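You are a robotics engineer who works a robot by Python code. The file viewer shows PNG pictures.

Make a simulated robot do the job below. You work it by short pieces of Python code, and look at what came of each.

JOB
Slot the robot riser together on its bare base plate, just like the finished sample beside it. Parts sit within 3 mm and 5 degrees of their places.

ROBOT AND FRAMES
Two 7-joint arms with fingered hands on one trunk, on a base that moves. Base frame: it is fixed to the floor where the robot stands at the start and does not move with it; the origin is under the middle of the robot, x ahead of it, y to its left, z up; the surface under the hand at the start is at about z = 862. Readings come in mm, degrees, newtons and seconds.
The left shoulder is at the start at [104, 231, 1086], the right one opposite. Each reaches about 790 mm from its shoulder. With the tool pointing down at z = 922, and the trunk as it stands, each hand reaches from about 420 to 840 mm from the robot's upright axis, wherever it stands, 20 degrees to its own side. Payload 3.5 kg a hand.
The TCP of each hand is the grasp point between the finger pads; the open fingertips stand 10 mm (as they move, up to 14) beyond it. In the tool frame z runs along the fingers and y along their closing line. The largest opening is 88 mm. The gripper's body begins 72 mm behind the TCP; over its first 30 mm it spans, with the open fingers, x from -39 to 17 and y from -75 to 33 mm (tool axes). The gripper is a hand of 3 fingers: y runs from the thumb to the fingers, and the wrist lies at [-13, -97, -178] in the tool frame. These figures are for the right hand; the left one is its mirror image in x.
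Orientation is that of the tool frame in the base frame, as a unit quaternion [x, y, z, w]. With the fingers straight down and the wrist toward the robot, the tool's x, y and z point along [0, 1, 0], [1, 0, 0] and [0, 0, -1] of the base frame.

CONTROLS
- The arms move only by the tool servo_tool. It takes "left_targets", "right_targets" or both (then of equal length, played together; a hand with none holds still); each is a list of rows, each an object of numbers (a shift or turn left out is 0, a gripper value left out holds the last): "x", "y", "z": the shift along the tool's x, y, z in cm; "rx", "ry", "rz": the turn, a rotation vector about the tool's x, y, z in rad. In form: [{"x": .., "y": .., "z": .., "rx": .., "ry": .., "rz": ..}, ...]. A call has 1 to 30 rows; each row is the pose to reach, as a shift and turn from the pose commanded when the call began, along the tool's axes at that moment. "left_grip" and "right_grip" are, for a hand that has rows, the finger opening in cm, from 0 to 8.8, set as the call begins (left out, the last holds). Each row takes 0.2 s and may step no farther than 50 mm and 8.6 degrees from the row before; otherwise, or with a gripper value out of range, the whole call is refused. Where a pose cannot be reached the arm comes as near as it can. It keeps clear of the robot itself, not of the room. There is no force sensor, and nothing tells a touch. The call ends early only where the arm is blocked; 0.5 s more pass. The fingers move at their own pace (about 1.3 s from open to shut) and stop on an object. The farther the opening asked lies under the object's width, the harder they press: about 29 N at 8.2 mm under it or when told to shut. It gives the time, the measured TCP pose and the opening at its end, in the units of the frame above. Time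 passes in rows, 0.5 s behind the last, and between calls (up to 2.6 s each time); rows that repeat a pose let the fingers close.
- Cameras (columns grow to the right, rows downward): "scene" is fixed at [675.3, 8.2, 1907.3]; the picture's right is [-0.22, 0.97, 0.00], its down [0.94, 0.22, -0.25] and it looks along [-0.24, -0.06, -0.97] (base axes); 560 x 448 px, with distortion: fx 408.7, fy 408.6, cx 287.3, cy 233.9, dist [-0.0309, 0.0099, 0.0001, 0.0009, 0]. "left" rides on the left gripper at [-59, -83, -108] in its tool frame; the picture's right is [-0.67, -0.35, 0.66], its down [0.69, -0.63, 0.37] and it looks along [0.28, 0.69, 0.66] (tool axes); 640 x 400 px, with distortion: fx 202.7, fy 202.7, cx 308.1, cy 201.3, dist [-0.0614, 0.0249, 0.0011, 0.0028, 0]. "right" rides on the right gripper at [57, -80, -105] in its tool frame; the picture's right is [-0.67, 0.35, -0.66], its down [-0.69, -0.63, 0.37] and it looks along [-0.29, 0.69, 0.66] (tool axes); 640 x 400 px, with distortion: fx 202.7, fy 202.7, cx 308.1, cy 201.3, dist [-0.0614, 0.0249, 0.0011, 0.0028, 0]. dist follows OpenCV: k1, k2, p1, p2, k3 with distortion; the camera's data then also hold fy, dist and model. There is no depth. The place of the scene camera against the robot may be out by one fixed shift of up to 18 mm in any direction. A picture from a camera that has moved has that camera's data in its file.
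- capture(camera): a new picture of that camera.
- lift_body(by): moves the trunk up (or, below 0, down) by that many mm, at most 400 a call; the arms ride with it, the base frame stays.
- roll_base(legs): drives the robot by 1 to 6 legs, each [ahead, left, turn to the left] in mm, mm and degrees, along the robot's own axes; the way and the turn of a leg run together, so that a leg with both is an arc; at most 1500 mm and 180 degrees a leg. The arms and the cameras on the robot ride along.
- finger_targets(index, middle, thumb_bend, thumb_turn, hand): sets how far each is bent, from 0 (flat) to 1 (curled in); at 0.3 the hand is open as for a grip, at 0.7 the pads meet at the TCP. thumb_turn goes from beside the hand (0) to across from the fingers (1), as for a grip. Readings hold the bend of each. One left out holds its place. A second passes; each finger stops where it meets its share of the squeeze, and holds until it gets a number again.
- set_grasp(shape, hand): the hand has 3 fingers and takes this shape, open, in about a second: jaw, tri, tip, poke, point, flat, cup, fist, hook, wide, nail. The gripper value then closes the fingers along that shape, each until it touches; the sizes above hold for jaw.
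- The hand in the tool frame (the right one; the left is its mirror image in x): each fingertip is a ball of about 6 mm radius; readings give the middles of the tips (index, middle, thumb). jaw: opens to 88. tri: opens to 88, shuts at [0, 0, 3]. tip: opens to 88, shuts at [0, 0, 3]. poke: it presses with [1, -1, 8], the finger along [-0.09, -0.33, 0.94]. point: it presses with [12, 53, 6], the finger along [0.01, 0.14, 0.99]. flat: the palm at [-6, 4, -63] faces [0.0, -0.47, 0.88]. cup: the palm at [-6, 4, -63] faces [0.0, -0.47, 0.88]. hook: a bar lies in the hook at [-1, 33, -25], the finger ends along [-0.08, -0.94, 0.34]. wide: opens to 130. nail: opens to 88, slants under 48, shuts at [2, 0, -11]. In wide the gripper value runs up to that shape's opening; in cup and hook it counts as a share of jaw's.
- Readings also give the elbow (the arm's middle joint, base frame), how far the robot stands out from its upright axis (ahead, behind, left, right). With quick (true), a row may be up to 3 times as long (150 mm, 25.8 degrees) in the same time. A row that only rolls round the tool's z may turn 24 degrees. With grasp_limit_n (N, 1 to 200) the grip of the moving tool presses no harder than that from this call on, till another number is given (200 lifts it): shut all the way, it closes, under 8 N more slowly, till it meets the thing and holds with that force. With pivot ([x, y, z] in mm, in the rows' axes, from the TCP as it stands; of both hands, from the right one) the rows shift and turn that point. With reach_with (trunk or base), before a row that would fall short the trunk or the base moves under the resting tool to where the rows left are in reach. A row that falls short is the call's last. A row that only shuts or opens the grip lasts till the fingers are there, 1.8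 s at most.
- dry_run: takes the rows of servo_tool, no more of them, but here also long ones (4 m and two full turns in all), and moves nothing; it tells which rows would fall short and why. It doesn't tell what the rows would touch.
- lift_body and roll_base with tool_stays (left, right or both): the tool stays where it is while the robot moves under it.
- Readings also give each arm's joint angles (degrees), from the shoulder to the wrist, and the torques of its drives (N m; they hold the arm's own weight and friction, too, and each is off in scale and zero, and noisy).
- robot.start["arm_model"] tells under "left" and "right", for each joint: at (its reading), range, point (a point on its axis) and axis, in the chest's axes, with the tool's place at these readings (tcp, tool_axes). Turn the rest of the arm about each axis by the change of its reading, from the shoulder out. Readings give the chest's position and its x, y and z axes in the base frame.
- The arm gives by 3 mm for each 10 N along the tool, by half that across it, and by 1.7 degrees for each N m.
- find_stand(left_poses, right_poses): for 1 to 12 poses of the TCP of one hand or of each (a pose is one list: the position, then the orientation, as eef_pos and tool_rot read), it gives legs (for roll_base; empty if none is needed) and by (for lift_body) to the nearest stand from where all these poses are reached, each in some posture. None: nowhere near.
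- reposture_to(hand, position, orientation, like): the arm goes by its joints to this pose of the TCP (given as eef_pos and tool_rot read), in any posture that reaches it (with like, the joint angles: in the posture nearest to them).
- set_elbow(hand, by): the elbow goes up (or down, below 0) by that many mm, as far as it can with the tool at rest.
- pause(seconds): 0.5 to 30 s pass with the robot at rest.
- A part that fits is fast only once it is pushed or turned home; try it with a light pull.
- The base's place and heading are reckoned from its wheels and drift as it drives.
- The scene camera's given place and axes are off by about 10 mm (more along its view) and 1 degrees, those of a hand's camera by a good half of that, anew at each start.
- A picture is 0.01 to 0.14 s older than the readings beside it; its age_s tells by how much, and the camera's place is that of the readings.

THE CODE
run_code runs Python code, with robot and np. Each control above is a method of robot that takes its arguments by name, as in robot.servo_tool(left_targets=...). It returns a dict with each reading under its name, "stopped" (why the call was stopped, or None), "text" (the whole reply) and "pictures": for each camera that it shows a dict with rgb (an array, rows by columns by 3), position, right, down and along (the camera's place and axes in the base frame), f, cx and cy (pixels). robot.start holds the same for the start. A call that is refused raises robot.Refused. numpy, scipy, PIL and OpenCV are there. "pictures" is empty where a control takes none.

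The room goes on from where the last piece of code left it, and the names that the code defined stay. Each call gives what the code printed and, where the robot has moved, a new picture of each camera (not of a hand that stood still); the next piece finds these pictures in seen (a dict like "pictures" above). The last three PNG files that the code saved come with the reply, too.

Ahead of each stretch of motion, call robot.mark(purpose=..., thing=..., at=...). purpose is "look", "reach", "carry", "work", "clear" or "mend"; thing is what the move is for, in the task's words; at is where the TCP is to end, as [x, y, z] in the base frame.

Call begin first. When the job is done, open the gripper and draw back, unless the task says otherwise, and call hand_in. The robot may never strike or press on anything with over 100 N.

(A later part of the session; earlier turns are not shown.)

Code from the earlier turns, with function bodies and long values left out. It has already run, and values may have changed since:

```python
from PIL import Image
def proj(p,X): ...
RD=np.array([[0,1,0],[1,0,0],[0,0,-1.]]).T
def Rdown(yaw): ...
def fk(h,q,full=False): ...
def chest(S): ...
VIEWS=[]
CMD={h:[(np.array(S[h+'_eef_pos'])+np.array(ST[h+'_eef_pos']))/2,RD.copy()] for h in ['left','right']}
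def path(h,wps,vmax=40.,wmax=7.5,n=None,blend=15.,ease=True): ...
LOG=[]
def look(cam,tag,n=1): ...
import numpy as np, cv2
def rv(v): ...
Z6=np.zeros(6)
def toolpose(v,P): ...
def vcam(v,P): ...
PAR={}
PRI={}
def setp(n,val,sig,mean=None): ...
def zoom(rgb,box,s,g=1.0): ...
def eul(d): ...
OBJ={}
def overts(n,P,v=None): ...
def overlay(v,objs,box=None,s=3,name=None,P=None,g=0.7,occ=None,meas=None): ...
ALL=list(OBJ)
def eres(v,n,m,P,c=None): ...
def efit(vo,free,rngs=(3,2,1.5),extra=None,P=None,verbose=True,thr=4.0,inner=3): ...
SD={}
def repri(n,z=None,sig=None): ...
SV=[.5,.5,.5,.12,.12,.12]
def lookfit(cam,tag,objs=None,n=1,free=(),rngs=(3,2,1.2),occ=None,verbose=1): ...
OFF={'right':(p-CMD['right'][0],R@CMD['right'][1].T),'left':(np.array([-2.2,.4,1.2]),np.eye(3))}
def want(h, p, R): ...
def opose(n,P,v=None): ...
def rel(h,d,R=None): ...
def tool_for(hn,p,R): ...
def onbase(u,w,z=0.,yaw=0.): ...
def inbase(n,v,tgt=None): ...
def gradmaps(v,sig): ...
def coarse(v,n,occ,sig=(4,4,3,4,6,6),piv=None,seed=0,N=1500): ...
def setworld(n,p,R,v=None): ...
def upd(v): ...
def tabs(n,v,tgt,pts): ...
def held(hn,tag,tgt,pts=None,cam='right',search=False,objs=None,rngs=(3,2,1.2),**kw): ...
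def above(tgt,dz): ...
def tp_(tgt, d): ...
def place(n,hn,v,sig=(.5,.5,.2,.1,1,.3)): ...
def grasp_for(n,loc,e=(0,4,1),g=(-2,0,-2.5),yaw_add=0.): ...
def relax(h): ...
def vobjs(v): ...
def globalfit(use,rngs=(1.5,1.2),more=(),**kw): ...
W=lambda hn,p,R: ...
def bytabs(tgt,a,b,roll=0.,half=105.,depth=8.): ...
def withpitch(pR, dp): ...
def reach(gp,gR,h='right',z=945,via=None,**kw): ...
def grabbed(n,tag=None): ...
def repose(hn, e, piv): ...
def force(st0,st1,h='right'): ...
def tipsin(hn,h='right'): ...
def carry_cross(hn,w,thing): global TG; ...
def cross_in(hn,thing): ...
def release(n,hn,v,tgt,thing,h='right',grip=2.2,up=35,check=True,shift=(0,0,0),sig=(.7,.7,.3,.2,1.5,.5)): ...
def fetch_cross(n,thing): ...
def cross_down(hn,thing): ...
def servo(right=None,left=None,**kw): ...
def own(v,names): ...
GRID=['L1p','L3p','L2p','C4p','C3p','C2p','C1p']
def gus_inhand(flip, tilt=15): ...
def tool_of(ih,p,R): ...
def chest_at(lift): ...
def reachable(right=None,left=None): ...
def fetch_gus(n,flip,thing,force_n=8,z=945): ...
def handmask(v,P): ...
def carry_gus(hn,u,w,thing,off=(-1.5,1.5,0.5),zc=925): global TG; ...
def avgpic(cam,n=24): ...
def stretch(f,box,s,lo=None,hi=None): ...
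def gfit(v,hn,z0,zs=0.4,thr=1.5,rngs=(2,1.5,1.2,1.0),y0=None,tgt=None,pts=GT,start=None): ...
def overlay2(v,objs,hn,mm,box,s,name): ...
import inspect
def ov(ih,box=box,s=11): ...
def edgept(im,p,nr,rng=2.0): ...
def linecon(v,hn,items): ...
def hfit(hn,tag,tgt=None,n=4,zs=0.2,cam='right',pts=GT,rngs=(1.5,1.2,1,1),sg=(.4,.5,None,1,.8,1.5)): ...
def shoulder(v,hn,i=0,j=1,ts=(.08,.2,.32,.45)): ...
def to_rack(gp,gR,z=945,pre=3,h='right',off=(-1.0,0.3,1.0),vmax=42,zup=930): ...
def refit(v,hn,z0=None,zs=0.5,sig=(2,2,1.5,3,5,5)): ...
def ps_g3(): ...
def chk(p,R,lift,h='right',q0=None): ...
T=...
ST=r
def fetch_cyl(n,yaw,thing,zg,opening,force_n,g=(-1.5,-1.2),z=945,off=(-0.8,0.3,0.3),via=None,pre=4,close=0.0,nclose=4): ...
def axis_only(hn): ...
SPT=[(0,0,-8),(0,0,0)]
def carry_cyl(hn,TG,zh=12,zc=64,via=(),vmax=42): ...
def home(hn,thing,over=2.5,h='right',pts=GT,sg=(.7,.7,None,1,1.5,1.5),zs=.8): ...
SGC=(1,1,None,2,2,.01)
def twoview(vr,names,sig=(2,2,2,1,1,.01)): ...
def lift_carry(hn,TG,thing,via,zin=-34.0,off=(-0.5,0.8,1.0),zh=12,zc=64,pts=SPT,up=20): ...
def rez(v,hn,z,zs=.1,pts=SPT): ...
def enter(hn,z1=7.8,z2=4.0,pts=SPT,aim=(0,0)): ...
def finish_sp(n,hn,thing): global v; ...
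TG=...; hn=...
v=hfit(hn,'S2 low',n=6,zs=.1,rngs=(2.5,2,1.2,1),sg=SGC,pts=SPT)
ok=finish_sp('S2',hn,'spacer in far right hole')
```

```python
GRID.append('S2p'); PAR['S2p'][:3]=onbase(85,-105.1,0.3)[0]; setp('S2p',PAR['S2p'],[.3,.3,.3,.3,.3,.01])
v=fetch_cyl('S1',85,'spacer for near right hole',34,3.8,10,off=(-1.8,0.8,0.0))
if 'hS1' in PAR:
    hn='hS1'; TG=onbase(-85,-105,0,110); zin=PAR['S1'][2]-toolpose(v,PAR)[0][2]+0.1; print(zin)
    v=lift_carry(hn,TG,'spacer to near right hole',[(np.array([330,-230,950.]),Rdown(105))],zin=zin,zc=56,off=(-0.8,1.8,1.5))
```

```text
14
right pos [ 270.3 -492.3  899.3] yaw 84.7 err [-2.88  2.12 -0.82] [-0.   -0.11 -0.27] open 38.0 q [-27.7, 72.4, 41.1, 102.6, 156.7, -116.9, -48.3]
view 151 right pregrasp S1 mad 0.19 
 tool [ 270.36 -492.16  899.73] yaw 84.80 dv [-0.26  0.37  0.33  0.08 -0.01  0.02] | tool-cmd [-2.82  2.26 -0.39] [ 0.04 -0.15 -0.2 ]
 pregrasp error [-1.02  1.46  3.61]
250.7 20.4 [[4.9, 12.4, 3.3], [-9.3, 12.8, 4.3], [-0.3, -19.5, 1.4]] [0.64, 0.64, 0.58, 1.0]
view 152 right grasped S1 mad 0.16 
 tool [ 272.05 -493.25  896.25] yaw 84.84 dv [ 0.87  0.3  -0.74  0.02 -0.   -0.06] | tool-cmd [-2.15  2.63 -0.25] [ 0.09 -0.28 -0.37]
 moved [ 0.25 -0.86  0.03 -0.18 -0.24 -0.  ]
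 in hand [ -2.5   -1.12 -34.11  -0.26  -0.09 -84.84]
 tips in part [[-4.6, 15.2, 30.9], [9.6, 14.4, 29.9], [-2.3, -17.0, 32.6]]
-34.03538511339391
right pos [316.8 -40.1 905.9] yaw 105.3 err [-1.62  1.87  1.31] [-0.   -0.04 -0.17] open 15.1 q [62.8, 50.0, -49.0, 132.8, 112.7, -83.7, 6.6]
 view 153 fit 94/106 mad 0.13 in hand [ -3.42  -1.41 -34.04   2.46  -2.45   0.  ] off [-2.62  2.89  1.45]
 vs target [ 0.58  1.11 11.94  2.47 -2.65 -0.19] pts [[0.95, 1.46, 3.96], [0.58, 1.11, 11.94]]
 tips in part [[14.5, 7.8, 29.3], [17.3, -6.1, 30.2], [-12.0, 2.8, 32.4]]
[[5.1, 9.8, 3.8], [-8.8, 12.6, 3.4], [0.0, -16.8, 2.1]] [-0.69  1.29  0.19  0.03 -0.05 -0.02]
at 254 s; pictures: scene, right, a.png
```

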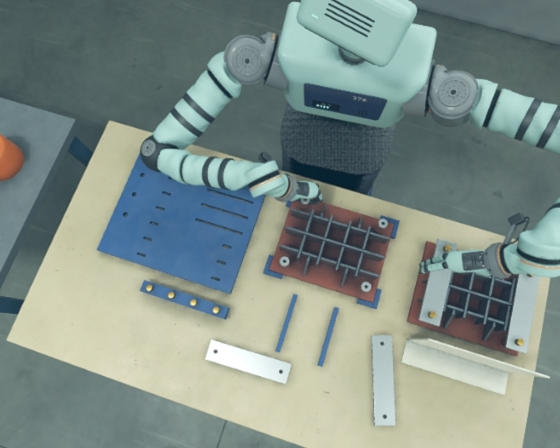

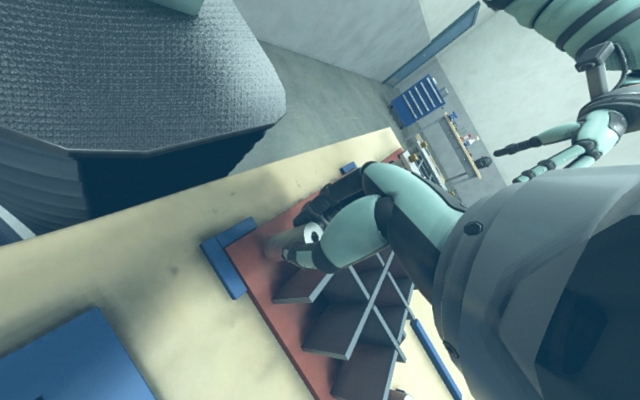

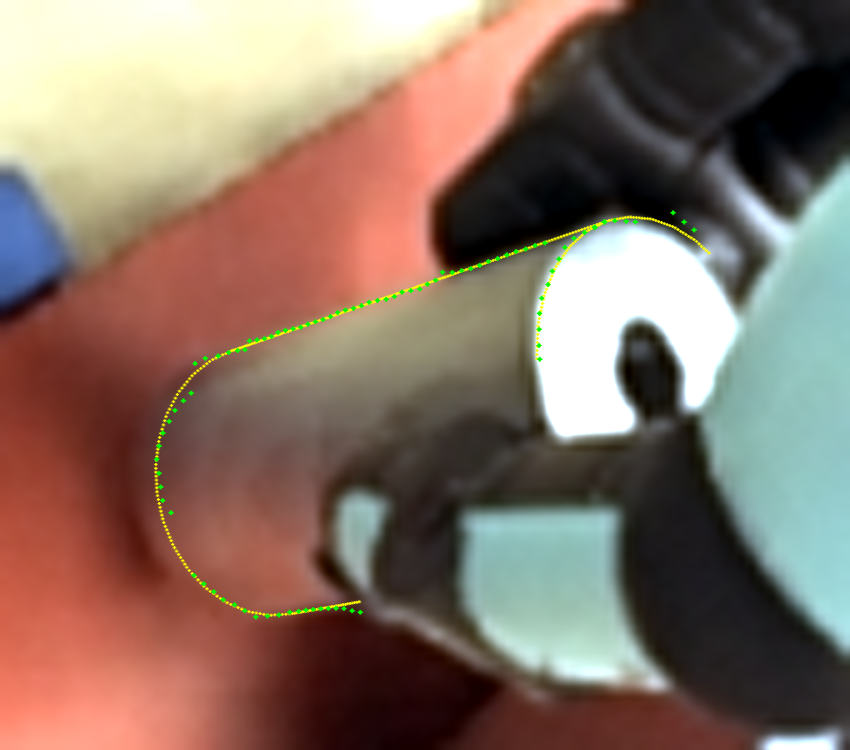

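```python
v['fim']=avgpic('right',16)[1]
def freez(v,hn,start,zs=5):
    k=PAR[hn].copy(); pr=PRI[hn]; PAR[hn]=np.array(start,float); PRI[hn]=(PAR[hn].copy(),np.array([5,5,zs,5,5,.01]))
    M=efit([(v,[hn],v['objs'])],[hn],rngs=(1.5,1.2,1,1),thr=1.5,verbose=False); r=eres(v,hn,M[0][1][hn],PAR); print(v['id'],v['tag'],np.round(start,1),'->',PAR[hn],SD[hn][:3],len(r),np.median(np.abs(r)).round(3)); out=PAR[hn].copy(); PAR[hn]=k; PRI[hn]=pr; return out,M[0][1][hn]
for i in (128,129,137,145,146):
    vv=[x for x in VIEWS if x['id']==i][0]; freez(vv,vv['held'][0],vv['held'][1])
o,mm=freez(v,hn,PAR[hn]); o2,mm2=freez(v,hn,PAR[hn],.1)
PAR[hn]=o2; print(inbase(hn,v,TG)); overlay2(v,v['objs'],hn,mm2,(250,200,335,275),10,'a.png')
Image.fromarray(stretch(v['fim'],(255,225,300,270),18,hi=np.percentile(v['fim'][225:270,255:300],95,axis=(0,1)))).save('b.png')
```

```text
128 S4 lifted [ -0.4  -0.9 -33.9   0.   -0.1   0. ] -> [ -0.42  -0.84 -33.79  -0.01  -0.16   0.  ] [0.29 0.19 0.55] 116 0.079
129 S4 hover [ -1.3   1.2 -33.9   0.6   0.8  -0. ] -> [ -1.43   1.32 -33.77   0.61   0.75  -0.  ] [0.28 0.18 0.51] 132 0.157
137 hS3 hover [ -3.   -0.1 -34.   -0.4   1.1  -0. ] -> [ -2.73  -0.22 -34.47  -0.4    1.34  -0.  ] [0.35 0.22 0.52] 125 0.145
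145 hS2 hover [ -2.8  -0.7 -33.3   2.3  -0.   -0. ] -> [ -2.24  -1.01 -34.48   2.52   0.56  -0.  ] [0.35 0.23 0.69] 110 0.111
146 S2 low [ -2.8  -0.5 -33.3   2.6  -0.   -0. ] -> [ -2.3   -0.82 -34.31   2.69   0.46  -0.  ] [0.36 0.23 0.69] 109 0.119
153 hS1 hover [ -3.4  -1.4 -34.    2.5  -2.4   0. ] -> [ -3.32  -1.16 -37.91   4.61   0.74   0.  ] [0.43 0.32 0.89] 101 0.096
153 hS1 hover [ -3.4  -1.4 -34.    2.5  -2.4   0. ] -> [ -5.02   0.04 -34.06   3.93  -1.28   0.  ] [0.16 0.14 0.1 ] 108 0.178
[-1.01  2.57 11.92  3.93 -1.49 -0.18]
at 254 s; pictures: a.png, b.png
```

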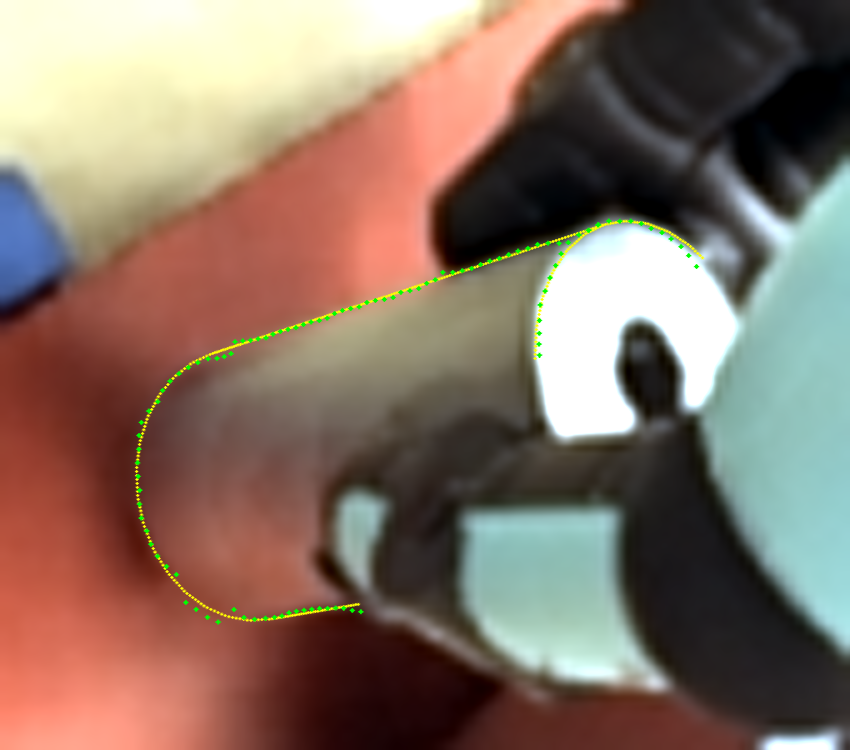

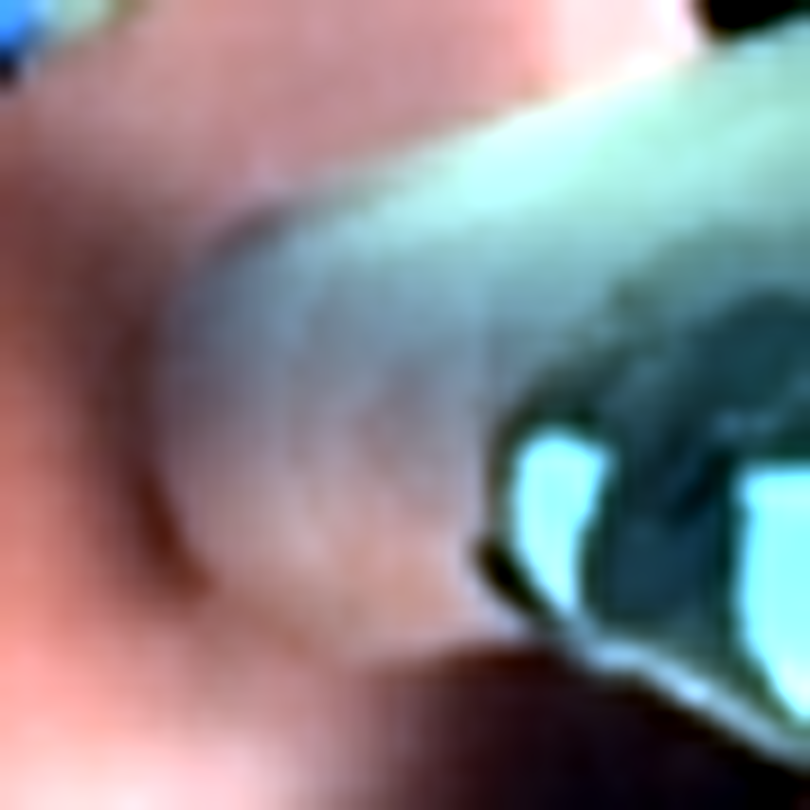

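```python
def radii(hn,h='right'):
    d=PAR[hn]; T=np.array([(eul(d[3:]).T@(RD@np.array(t)-d[:3])) for t in ST[h+'_fingertips']]); return np.hypot(T[:,0],T[:,1]).round(1),T[:,2].round(1)
for s in (o,o2): PAR[hn]=s.copy(); print(s,radii(hn),inbase(hn,v,TG),tabs(hn,v,TG,SPT).round(2).tolist())
def obsview(v,hn):
    vl=look('left','observer'); vl['fim']=avgpic('left',10)[1]; setp('v%d'%vl['id'],Z6,SV); vl['objs']=ALL+[hn]; vl['of']=v
    efit([(vl,ALL,ALL+[hn])],['v%d'%vl['id']],verbose=0); return vl
vl=obsview(v,hn); q=proj(vcam(vl,PAR),TG[0]+[0,0,35])[0].round().astype(int); box=(q[0]-25,q[1]-25,q[0]+25,q[1]+25); ims=[zoom(vl['fim'].astype(np.uint8),box,12,.7)]
for s in (o,o2): PAR[hn]=s.copy(); ims.append(overlay(vl,[hn],box,12,occ=ALL+[hn]))
Image.fromarray(np.hstack(ims)).save('a.png')
```

```text
[ -3.32  -1.16 -37.91   4.61   0.74   0.  ] (array([15.5, 16.2, 14.5]), array([33.7, 35.2, 35.4])) [ 0.69  1.36  8.08  4.61  0.54 -0.18] [[0.62, 2.01, 0.1], [0.69, 1.36, 8.08]]
[ -5.02   0.04 -34.06   3.93  -1.28   0.  ] (array([17. , 19.5, 11.3]), array([29.5, 30.8, 32.1])) [-1.01  2.57 11.92  3.93 -1.49 -0.18] [[-0.81, 3.12, 3.94], [-1.01, 2.57, 11.92]]
at 254 s; pictures: a.png
```

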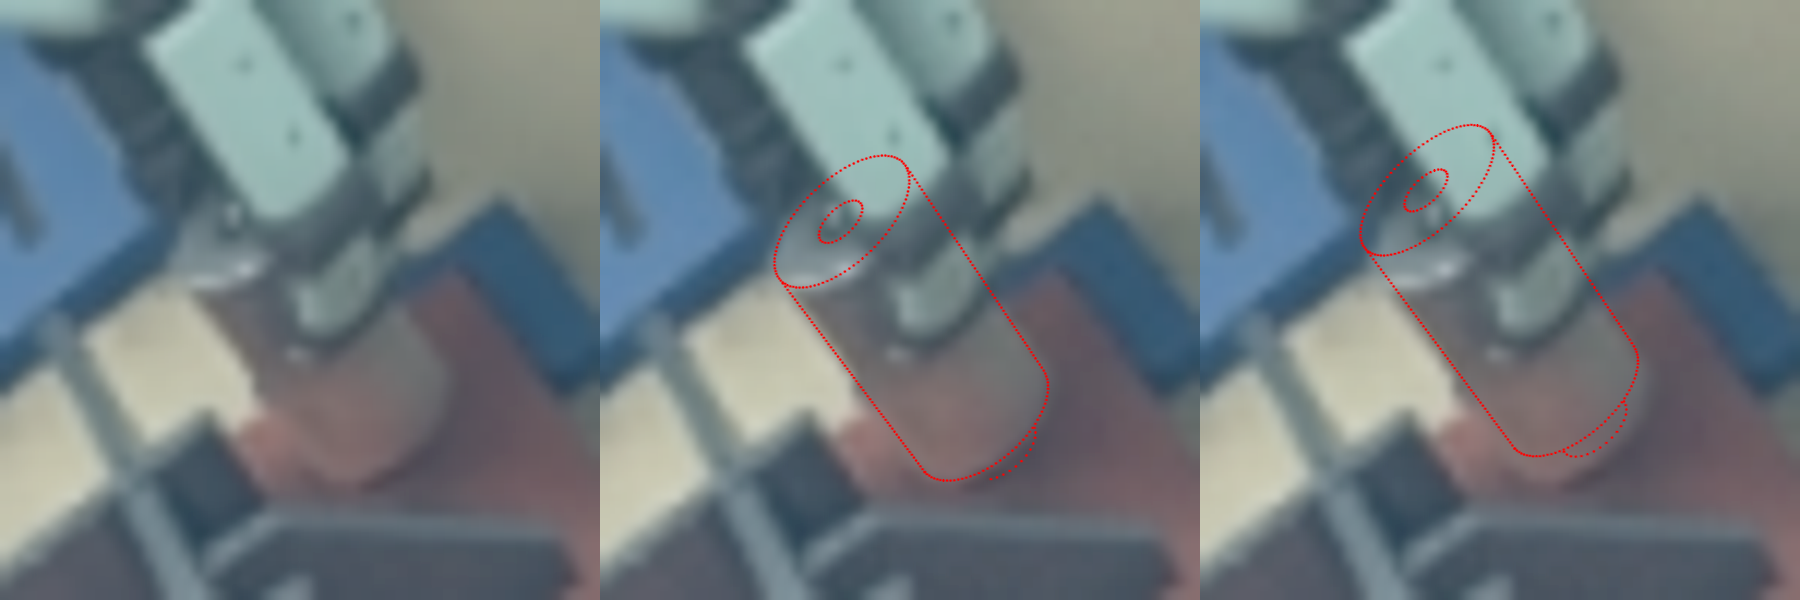

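```python
PAR[hn]=o.copy(); PRI[hn]=(o.copy(),np.array([3,3,3,3,3,.01]))
efit([(v,[hn],v['objs']),(vl,[hn],vl['objs'])],[hn],rngs=(1.2,1,1),thr=2,verbose=False); print(PAR[hn],SD[hn],inbase(hn,v,TG),radii(hn))
servo(right=[W(hn,*tp_(TG,[0.2,0.5,9.0,2,0.2,0])),W(hn,*tp_(TG,[0,0,8.8,0.3,0,0]))])
v=hfit(hn,'S1 low',n=12,zs=.3,rngs=(2,1.5,1.2,1),sg=SGC,pts=SPT); print(radii(hn))
overlay2(v,v['objs'],hn,v['mm'],(250,200,335,275),10,'a.png')
```

```text
[ -3.22  -1.24 -38.28   4.74   1.04   0.  ] [0.17 0.13 0.17 0.17 0.24 0.01] [ 0.8   1.28  7.7   4.75  0.84 -0.18] (array([15.4, 15.9, 14.8]), array([34.1, 35.7, 35.7]))
right pos [315.5 -42.  906.5] yaw 105.4 err [-1.65  1.73  0.99] [ 0.28  0.05 -0.29] open 15.0 q [60.2, 51.2, -47.2, 136.0, 108.2, -82.2, 5.4]
 view 155 fit 99/108 mad 0.13 in hand [ -3.05  -1.23 -38.28   4.57   0.32  -0.  ] off [-1.34  2.3   0.8 ]
 vs target [-0.57 -0.98  8.13  0.23 -1.   -0.17] pts [[-0.43, -0.95, 0.14], [-0.57, -0.98, 8.13]]
 tips in part [[12.7, 9.1, 33.9], [15.5, -4.8, 35.5], [-14.0, 4.1, 35.9]]
(array([15.6, 16.2, 14.5]), array([33.9, 35.5, 35.9]))
at 256 s; pictures: scene, right, a.png
```

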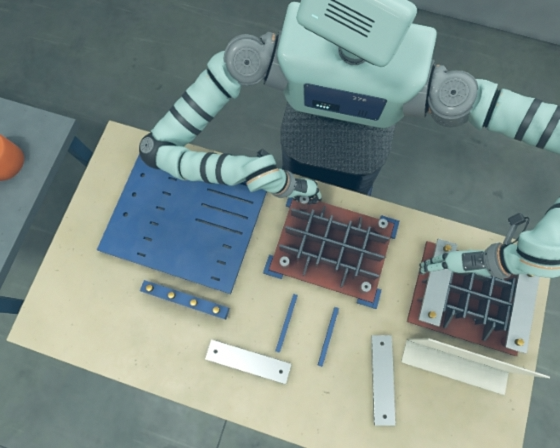

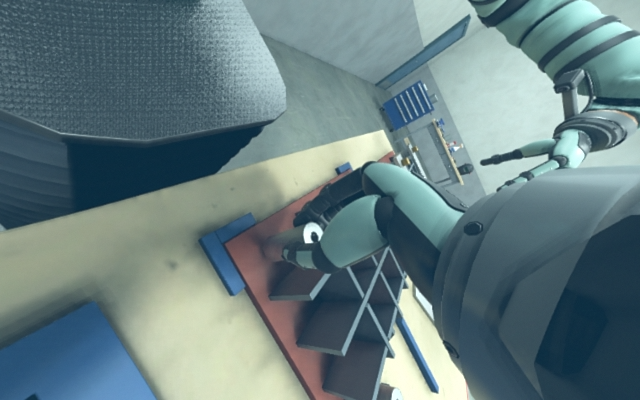

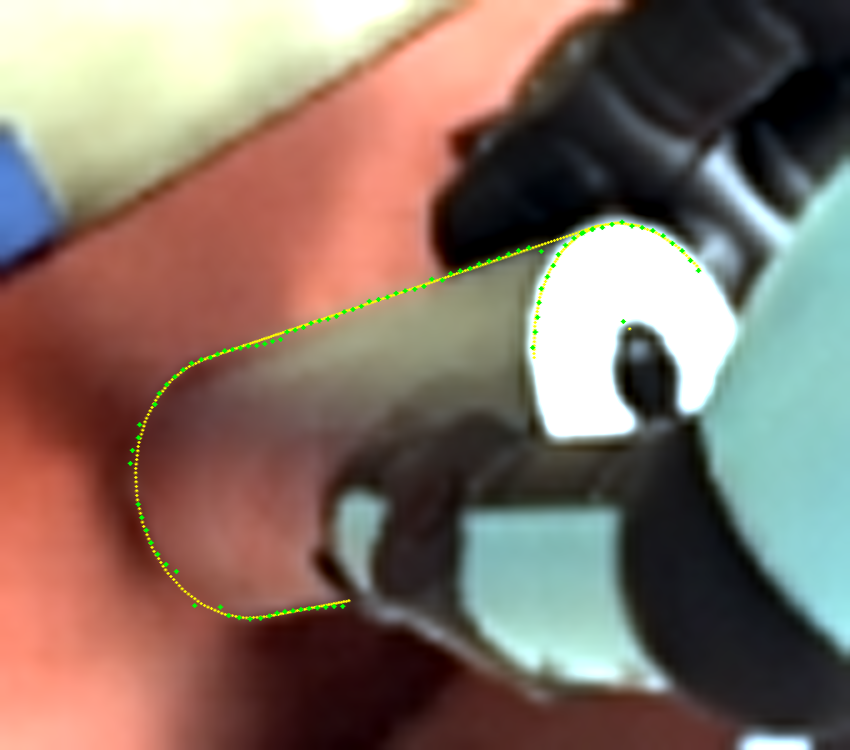

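```python
ok=finish_sp('S1',hn,'spacer in near right hole')
if ok: vl=twoview(v,['S1p'])
```

```text
right pos [314.5 -41.7 902.6] yaw 105.8 err [-1.22  1.16  1.28] [ 0.19  0.06 -0.05] open 15.0 q [60.6, 50.6, -48.4, 136.1, 107.1, -82.8, 5.9]
[ 0.23 -0.39  0.07]
 view 156 fit 95/109 mad 0.10 in hand [ -3.55  -0.83 -38.23   4.96   0.89  -0.  ] off [-1.42  2.2   0.12]
 vs target [-0.57  0.42  3.34  0.3   0.61  0.36] pts [[-0.66, 0.47, -4.65], [-0.57, 0.42, 3.34]]
 tips in part [[12.8, 8.9, 34.0], [15.6, -4.9, 35.6], [-13.8, 4.0, 35.7]]
right pos [313.6 -41.  897.6] yaw 105.8 err [-2.12  1.86  2.13] [ 0.21 -0.06 -0.05] open 16.1 q [60.0, 50.3, -48.7, 135.8, 106.3, -82.6, 5.4]
[-0.05  1.89 -4.09]
 view 157 fit 99/106 mad 0.10 in hand [ -3.18  -1.18 -37.63   4.89   0.28  -0.  ] off [-1.5   2.63  2.35]
 vs target [ 0.25  0.03  0.36  0.14 -0.05  0.33] pts [[0.26, 0.05, -7.64], [0.25, 0.03, 0.36]]
 tips in part [[13.0, 9.0, 34.8], [13.9, -5.5, 35.5], [-13.8, 4.2, 35.2]]
258.7 [[6.0, 22.0, 3.1], [-10.1, 22.3, 3.6], [0.0, -24.5, 3.0]]
 tool [314.71 -40.74 933.63] yaw 105.78 dv [-0.33  0.41  0.17  0.04  0.03 -0.06] | tool-cmd [-1.01  2.12  0.15] [ 0.17 -0.18 -0.04]
 placed S1p [ 0.12 -0.21  0.49 -0.06 -0.02  0.33] fit (150, 157, np.float64(0.13))
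view 159 left observer mad 0.16 
view 158 right released S1 mad 0.14 
S1p [ -84.6  -104.4    -0.34   -0.04    0.24  110.33] [0.11 0.14 0.16 0.15 0.16 0.01]
at 259 s; pictures: scene, right, a.png
```

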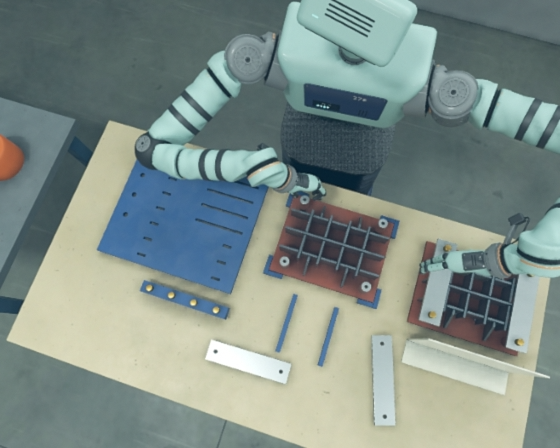

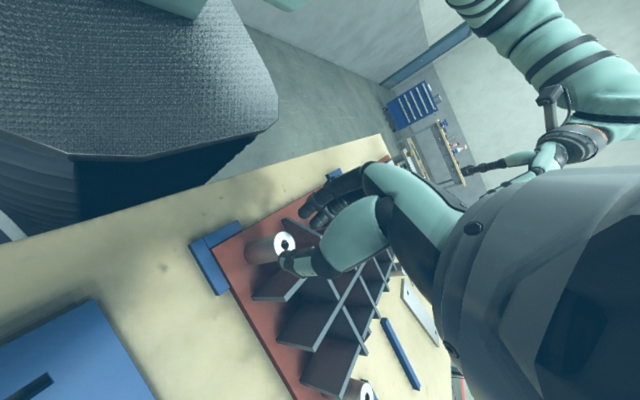

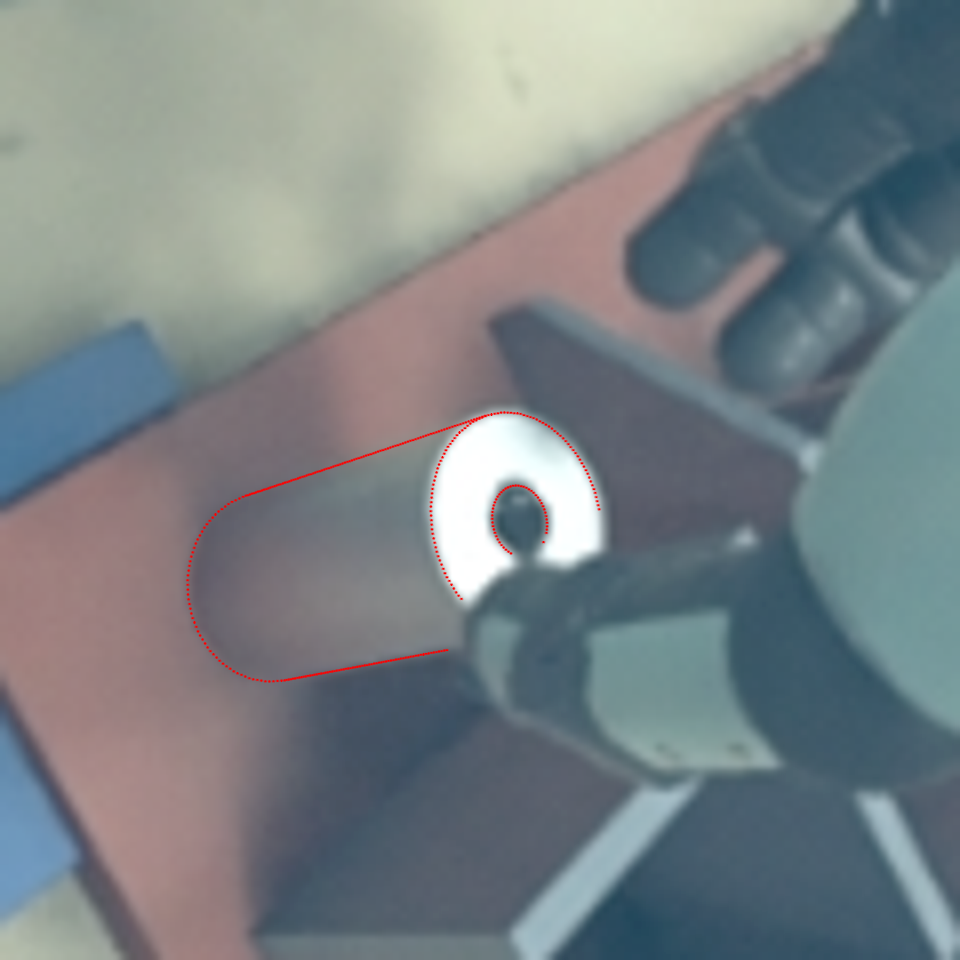

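```python
GRID.append('S1p'); PAR['S1p'][:3]=onbase(-84.85,-104.8,0.1)[0]; setp('S1p',PAR['S1p'],[.3,.3,.3,.3,.3,.01])
print(PAR['T1'],PRI['T1'][1],PAR['T2'],PAR['d_top'],OBJ['T1'])
V0=overts('T1',PAR,v); p0,R0=opose('T1',PAR); L=(V0-p0)@R0; print(L.min(0),L.max(0))
gR=Rdown(PAR['T1'][5]-90); gp=np.r_[PAR['T1'][:2],859.0]-gR@np.array([-1,-1.2,0])
OFF['right']=(np.array([-1.0,0.5,0.0]),np.eye(3)); c=CMD['right']
ps=path('right',[(c[0]+[40,-3,6],Rdown(100)),want('right',np.r_[560,-70,940],Rdown(42)),want('right',gp+[-12,0,55],gR),want('right',gp+[0,0,16],gR)],vmax=42,blend=14)
print(len(ps),reachable(ps+[want('right',gp+[0,0,-3],gR)]))
```

```text
[746.14 -88.47 850.03  -0.02  -0.    86.99] [10.   10.    0.3   0.01  0.01  2.  ] [711.13 244.53 850.34  -0.    -0.01  12.12] [210.03  49.87   7.26  85.     8.44] ('top', None)
[-105.01  -24.94   -0.  ] [105.01  24.94   7.27]
17 True
at 259 s; pictures: scene
```

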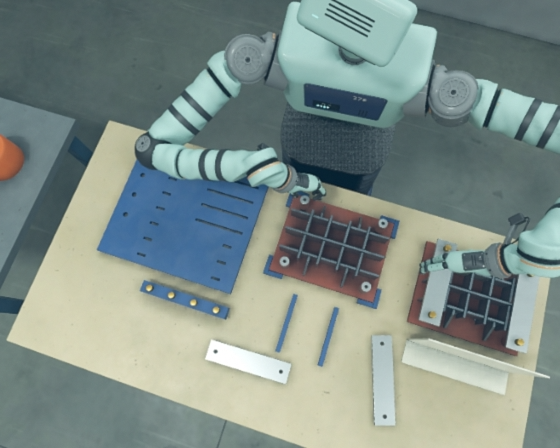

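```python
robot.mark(purpose='reach',thing='first top plate',at=gp.tolist())
servo(right=ps,right_grip=6.4)
v=look('right','pregrasp T1'); v['fim']=avgpic('right',6)[1]; setp('v%d'%v['id'],Z6,SV); v['objs']=list(ALL)
efit([(v,[o for o in ALL if o!='T1'],ALL)],['v%d'%v['id']],verbose=1); print(PAR['v%d'%v['id']],SD['v%d'%v['id']])
setp('T1',PAR['T1'],[3,3,.3,.01,.01,1]); efit([(v,ALL)],['v%d'%v['id'],'T1'],verbose=2); upd(v)
print(PAR['T1'],SD['T1'],toolpose(v,PAR)[0],OFF['right'][0],PAR['v%d'%v['id']],ST['right_fingertips'],ST['right_bend'])
overlay(v,['T1','T2','bar1','bar2','hold'],None,2,'a.png',occ=ALL)
```

```text
right pos [747.9 -87.7 876.3] yaw -3.2 err [-0.49  0.33  1.3 ] [-0.08  0.08 -0.23] open 63.1 q [89.0, 18.5, -56.2, 33.1, 66.7, -69.3, 58.8]
view 160 right pregrasp T1 mad 0.22 
[-0.81 -0.02  0.67  0.02  0.08 -0.15] [0.14 0.07 0.29 0.11 0.12 0.04]
view 160 right pregrasp T1 mad 0.19 T1:610/628(0.17) bar1:178/178(0.27) bar2:6/6(0.06)
[745.65 -89.09 850.57  -0.02  -0.    86.93] [0.13 0.08 0.22 0.01 0.01 0.06] [747.62 -87.8  875.67] [-0.77  0.24  0.67] [-0.49  0.09 -0.11  0.16  0.04 -0.06] [[5.0, 38.2, 4.2], [-10.4, 38.1, 2.8], [-0.6, -38.8, 2.3]] [0.41, 0.41, 0.42, 0.99]
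at 263 s; pictures: scene, right, a.png
```

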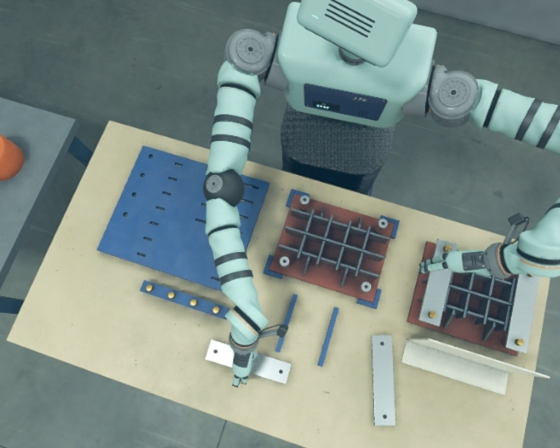

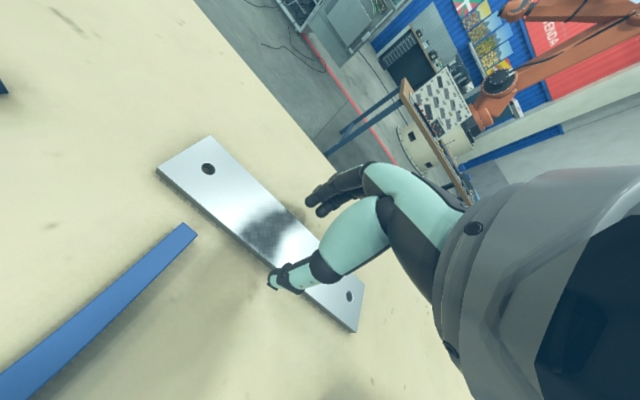

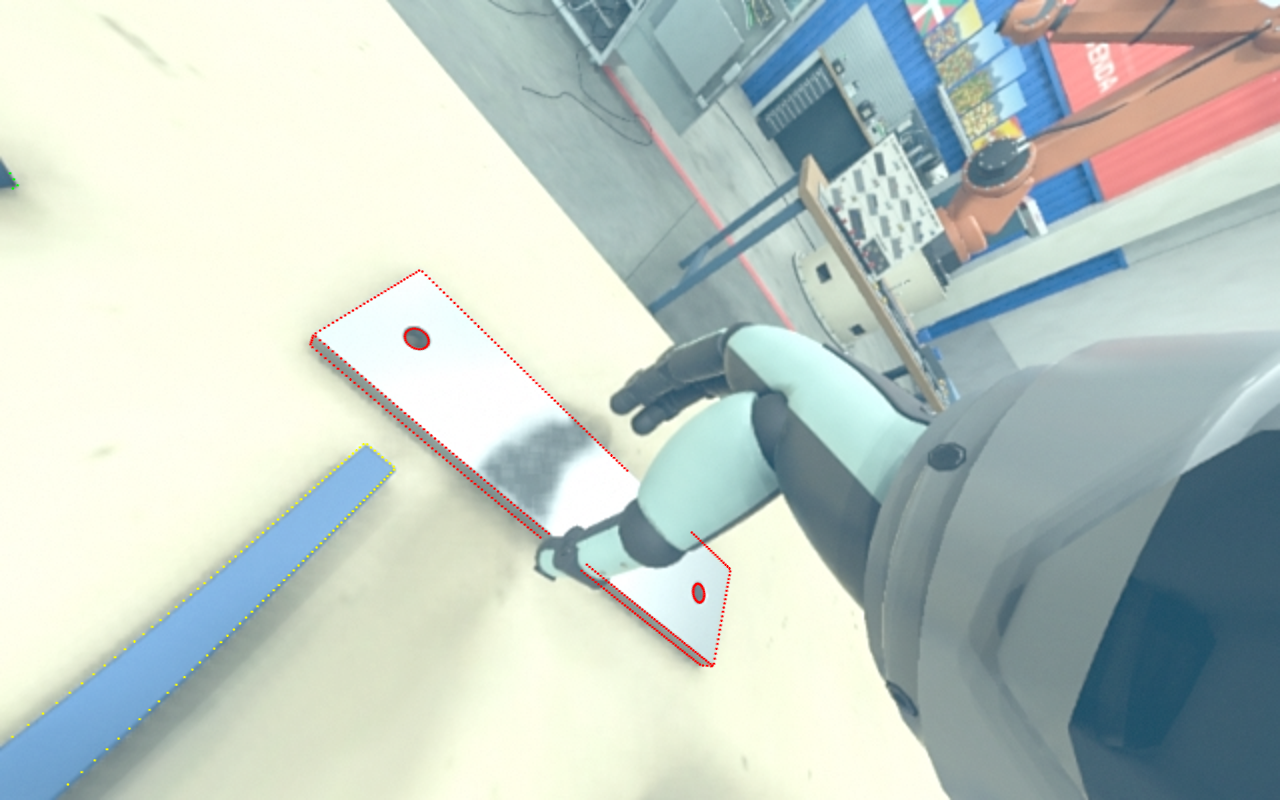

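```python
old=PAR['d_top'].copy(); setp('d_top',PAR['d_top'],[.3,.2,1,.2,.5]); PAR['T1'][2]=850.0; PAR['d_top'][2]=7.9; setp('T1',PAR['T1'],[3,3,.5,.01,.01,1])
efit([(v,ALL)],['v%d'%v['id'],'T1','d_top'],verbose=2); print(PAR['d_top'],SD['d_top'],PAR['T1'],toolpose(v,PAR)[0])
Image.fromarray(np.hstack([zoom(v['fim'].astype(np.uint8),(150,130,240,220),8,.8),overlay(v,['T1'],(150,130,240,220),8,occ=ALL)])).save('a.png')
Image.fromarray(zoom(v['fim'].astype(np.uint8),(250,160,390,310),7,.7)).save('b.png')
```

```text
view 160 right pregrasp T1 mad 0.15 T1:606/626(0.12) bar1:179/179(0.23) bar2:7/7(0.07)
[210.01  49.85   7.88  85.12   9.51] [0.24 0.1  0.12 0.11 0.09] [745.49 -89.16 850.39  -0.02   0.    86.81] [747.36 -87.93 876.15]
at 263 s; pictures: a.png, b.png
```

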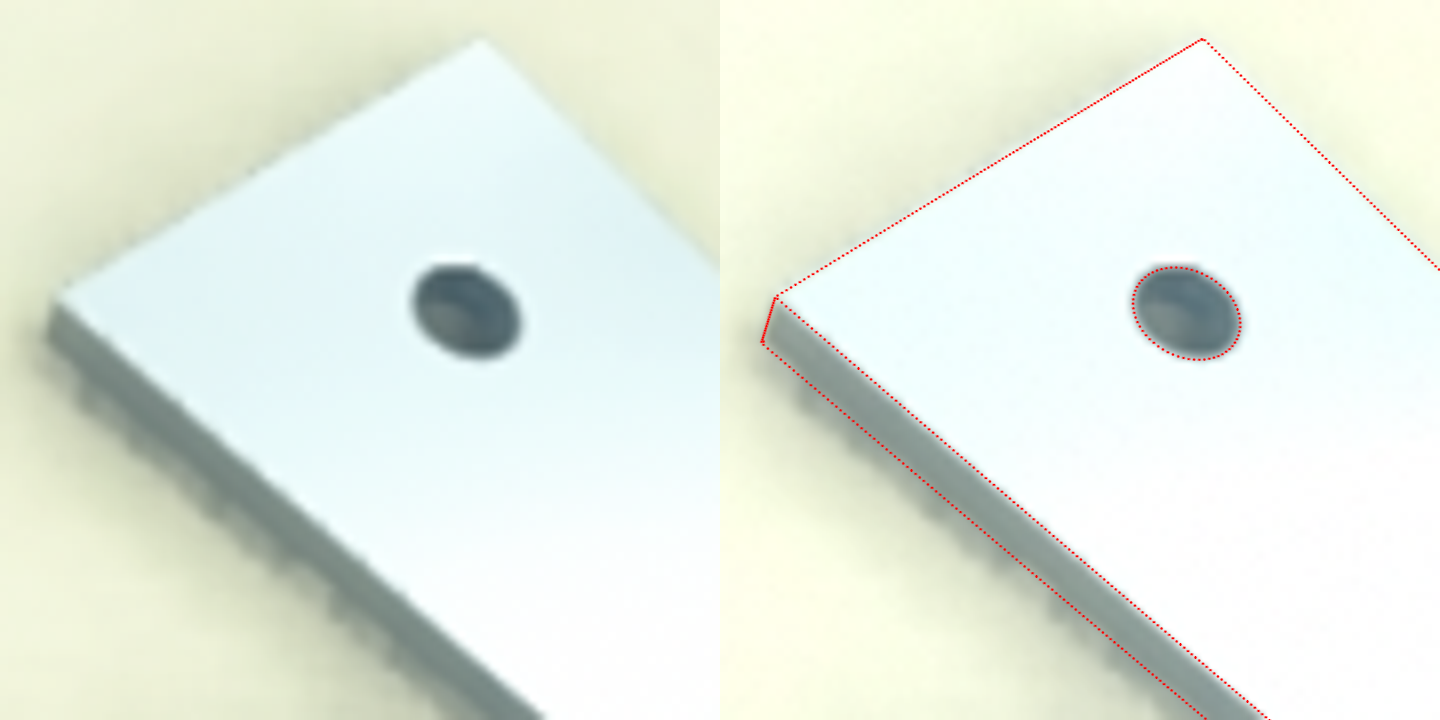

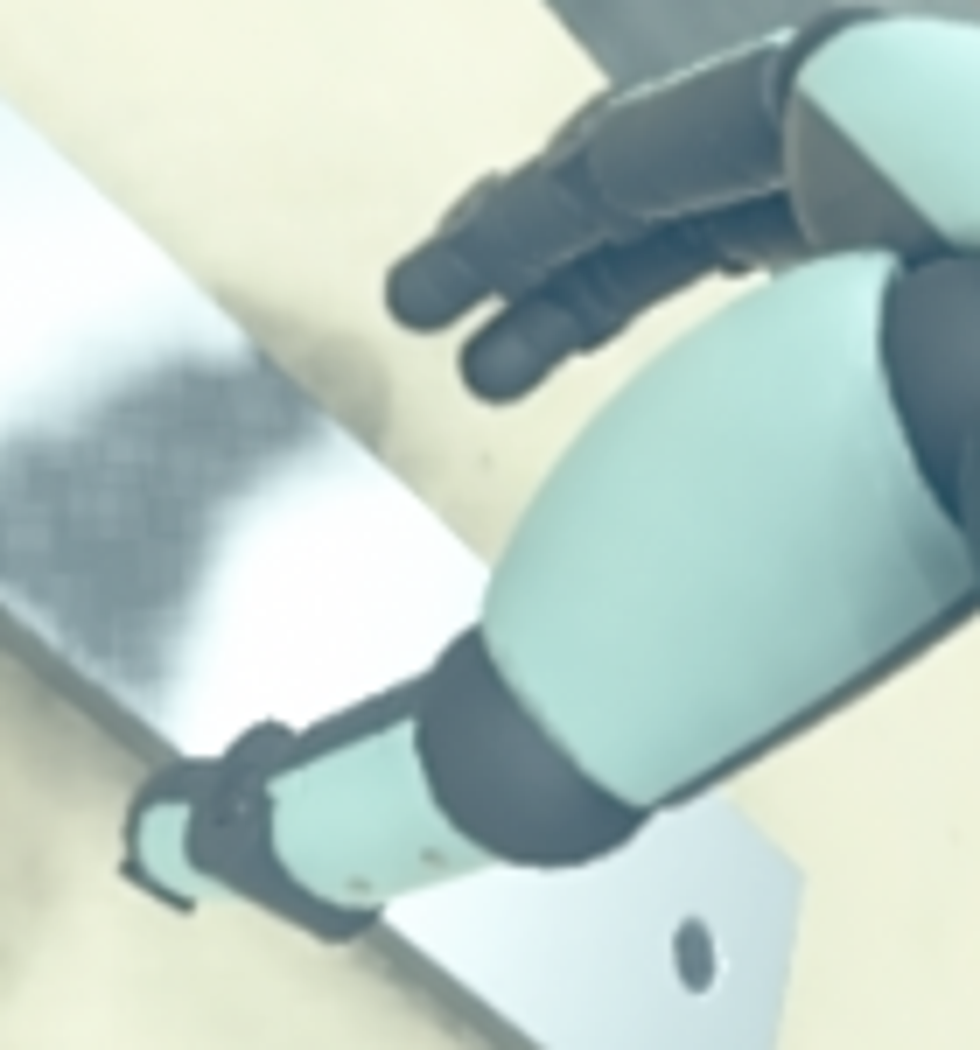

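```python
PAR['d_top']=np.array([210,49.9,7.95,85,9.5]); setp('d_top',PAR['d_top'],[.01]*5); upd(v)
gR=Rdown(PAR['T1'][5]-90); gp=np.r_[PAR['T1'][:2],858.4]-gR@np.array([-1,-0.8,0]); st0=dict(ST)
servo(right=[want('right',gp+[0,0,6],gR),want('right',gp,gR)],right_grip=5.9); print(force(st0,ST)[0],ST['right_fingertips'])
v=lookfit('right','at T1'); print(toolpose(v,PAR)[0]-gp)
```

```text
right pos [747.5 -86.5 860.2] yaw -3.2 err [0.12 1.81 2.95] [ 0.13 -0.04 -0.45] open 57.9 q [88.1, 17.2, -56.6, 30.8, 65.4, -66.5, 57.7]
[-1.17  0.37 -3.54] [[5.1, 35.5, 3.7], [-9.6, 35.7, 2.6], [0.2, -35.8, 1.7]]
view 161 right at T1 mad 0.15 
 tool [746.9  -86.82 860.49] yaw -3.41 dv [-0.34 -0.14  0.69  0.16  0.01 -0.17] | tool-cmd [-0.48  1.49  3.24] [ 0.24  0.02 -0.62]
[0.56 1.39 2.09]
at 264 s; pictures: scene, right
```

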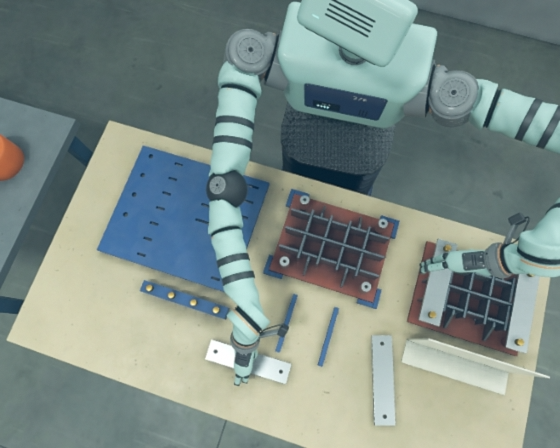

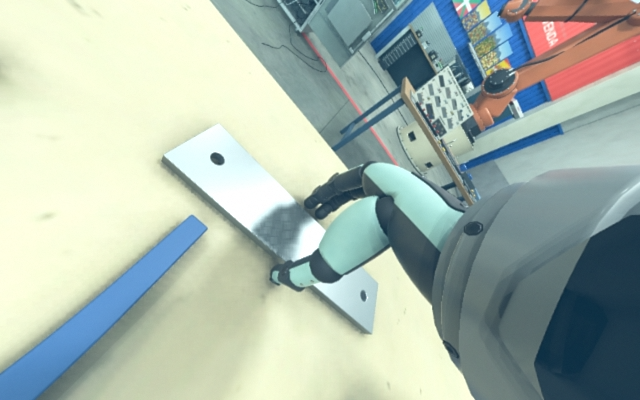

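```python
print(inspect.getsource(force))
v['fim']=avgpic('right',8)[1]
im=zoom(v['fim'].astype(np.uint8),(250,180,350,300),9,.7).copy(); c=vcam(v,PAR); p,R=toolpose(v,PAR)
for t in ST['right_fingertips']:
    X=p+R@np.array(t); q=proj(c,X)[0]; rr=6*203/((X-c['position'])@c['along']); q=(q-[250,180]+.5)*9-.5; cv2.circle(im,(int(q[0]),int(q[1])),int(rr*9),(255,0,0),1,cv2.LINE_AA); print(X)
Image.fromarray(im).save('a.png')
T=[robot.capture(camera='right') for i in range(1)]; print(T[0]['right_joint torques'],ST['right_joint torques'],st0['right_joint torques'])
```

```text
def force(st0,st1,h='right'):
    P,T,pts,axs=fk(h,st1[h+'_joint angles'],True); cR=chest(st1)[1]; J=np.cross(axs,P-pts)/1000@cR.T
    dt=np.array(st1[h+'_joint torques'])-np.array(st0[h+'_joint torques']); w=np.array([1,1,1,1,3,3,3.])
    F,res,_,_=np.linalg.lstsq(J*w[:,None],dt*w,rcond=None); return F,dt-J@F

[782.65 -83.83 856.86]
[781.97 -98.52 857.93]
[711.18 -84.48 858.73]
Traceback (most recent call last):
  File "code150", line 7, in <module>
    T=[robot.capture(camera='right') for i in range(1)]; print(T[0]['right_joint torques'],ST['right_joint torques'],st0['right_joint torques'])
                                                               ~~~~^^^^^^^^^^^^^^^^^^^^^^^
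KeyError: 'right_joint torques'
at 264 s; pictures: a.png
```

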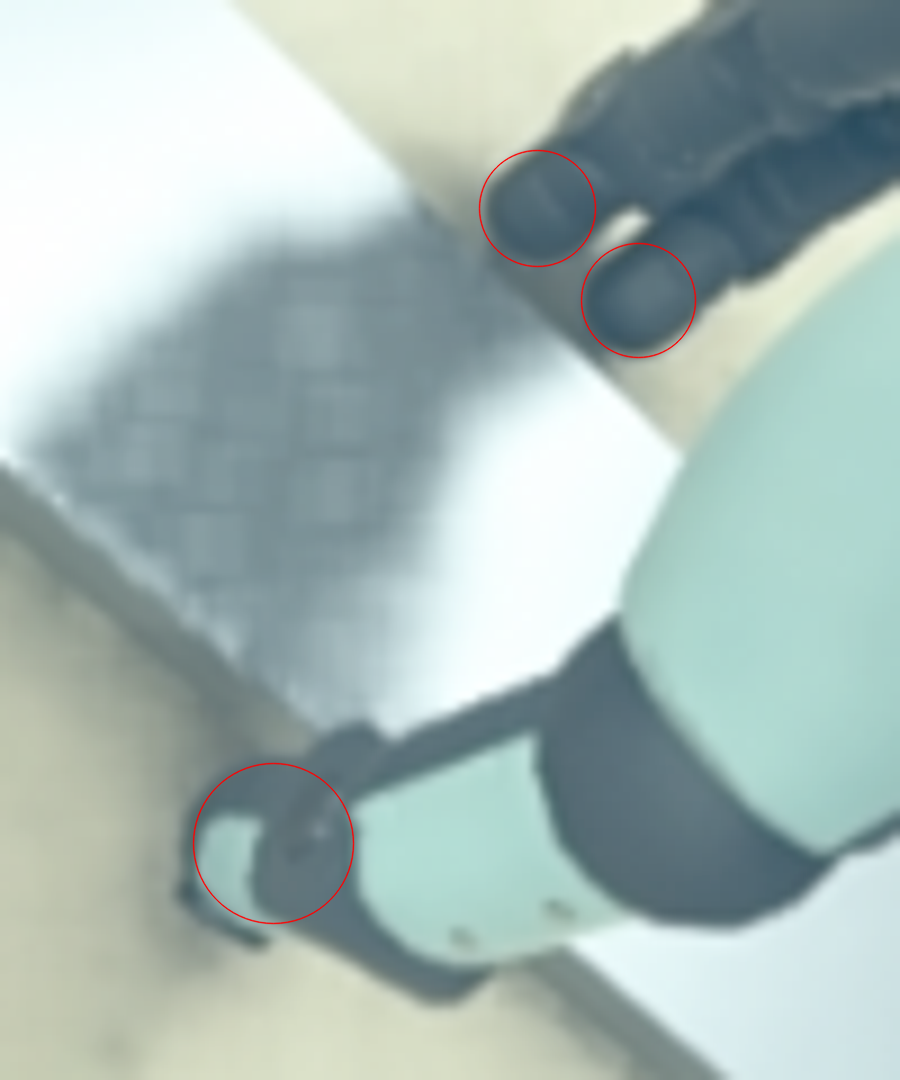

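```python
def jac_at(st,X,h='right'):
    P,T,pts,axs=fk(h,st[h+'_joint angles'],True); cp,cR=chest(st); Xl=P+T@np.array(X,float); return np.cross(axs,Xl-pts)/1000@cR.T
dt=np.array(ST['right_joint torques'])-np.array(st0['right_joint torques']); print(dt,st0['right_joint torques'])
for nm,X in (('thumb',[0,-36,8]),('fingers',[-2,36,9])): print(nm,(jac_at(ST,X)@[0,0,-5.]).round(2))
print(ST['right_bend'],[ (l['st']['right_bend'],l['st']['right_fingertips']) for l in LOG[-2:]])
Z=np.array([(np.mean(np.abs(np.array(l['st']['right_fingertips'])[:,1])),*np.array(l['st']['right_fingertips'])[:,2]) for l in LOG if l['st']['right_shape']=='jaw'])
for lo,hi in((0,9),(9,13),(13,20),(20,28),(28,45),(45,60)):
    m=(Z[:,0]>=lo)&(Z[:,0]<hi)
    if m.any(): print(lo,hi,m.sum(),Z[m].mean(0).round(1),Z[m].std(0).round(1))
```

```text
[-2.24 -1.45 -0.81 -0.68  0.26 -0.27 -0.04] [15.5, 4.85, 3.03, 2.06, -0.18, 0.16, 0.08]
thumb [-3.1  -0.77 -0.75 -0.58  0.11 -0.2  -0.04]
fingers [-3.44 -0.88 -0.73 -0.67  0.31 -0.36 -0.03]
[0.43, 0.43, 0.45, 0.99] [([0.41, 0.41, 0.42, 0.99], [[5.0, 38.2, 4.2], [-10.4, 38.1, 2.8], [-0.6, -38.8, 2.3]]), ([0.43, 0.43, 0.45, 0.99], [[5.1, 35.5, 3.7], [-9.6, 35.7, 2.6], [0.2, -35.8, 1.7]])]
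0 9 70 [5.7 3.5 3.1 2.5] [0.9 0.7 0.5 0.8]
9 13 1 [12.6  2.3  2.8  2.1] [0. 0. 0. 0.]
13 20 49 [15.2  3.4  3.   2.4] [1.5 0.5 0.5 0.7]
20 28 9 [24.2  3.1  3.   2.2] [1.1 0.5 0.4 0.7]
28 45 2 [37.   4.   2.7  2. ] [1.4 0.2 0.1 0.3]
at 264 s; pictures: none, as the robot has not moved
```

```python
def about(h,piv,rot,d=(0,0,0)):
    p,R=CMD[h]; R2=R@rv(rot); piv=np.array(piv,float); return p+R@piv-R2@piv+np.array(d,float),R2
st1=dict(ST)
servo(right=[about('right',[5,35.5,9.7],[-1.7,1.2,0],[-0.3,-1.0,0])])
print(force(st0,ST),np.array(ST['right_joint torques'])-np.array(st0['right_joint torques']))
v=lookfit('right','at T1'); p,R=toolpose(v,PAR); print([(p+R@np.array(t)).round(1) for t in ST['right_fingertips']])
```

```text
right pos [747.4 -89.2 858.4] yaw -3.0 err [0.6  0.29 2.32] [ 0.12  0.39 -0.2 ] open 57.9 q [86.3, 19.8, -56.8, 36.3, 64.2, -66.2, 60.4]
(array([-1.84, -0.24, -6.03]), array([ 0.16, -0.65,  0.32, -0.53, -0.14, -0.07, -0.09])) [-4.21 -1.85 -0.89 -1.24  0.26 -0.61 -0.17]
view 162 right at T1 mad 0.16 
 tool [745.97 -88.54 860.87] yaw -3.10 dv [-1.07  0.    1.8   0.23  0.04 -0.1 ] | tool-cmd [-0.83  0.94  4.78] [ 0.26  0.41 -0.29]
[array([782.6, -85.2, 857.7]), array([781.4, -99. , 857.5]), array([711.2, -84.8, 857.9])]
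at 264 s; pictures: scene
```

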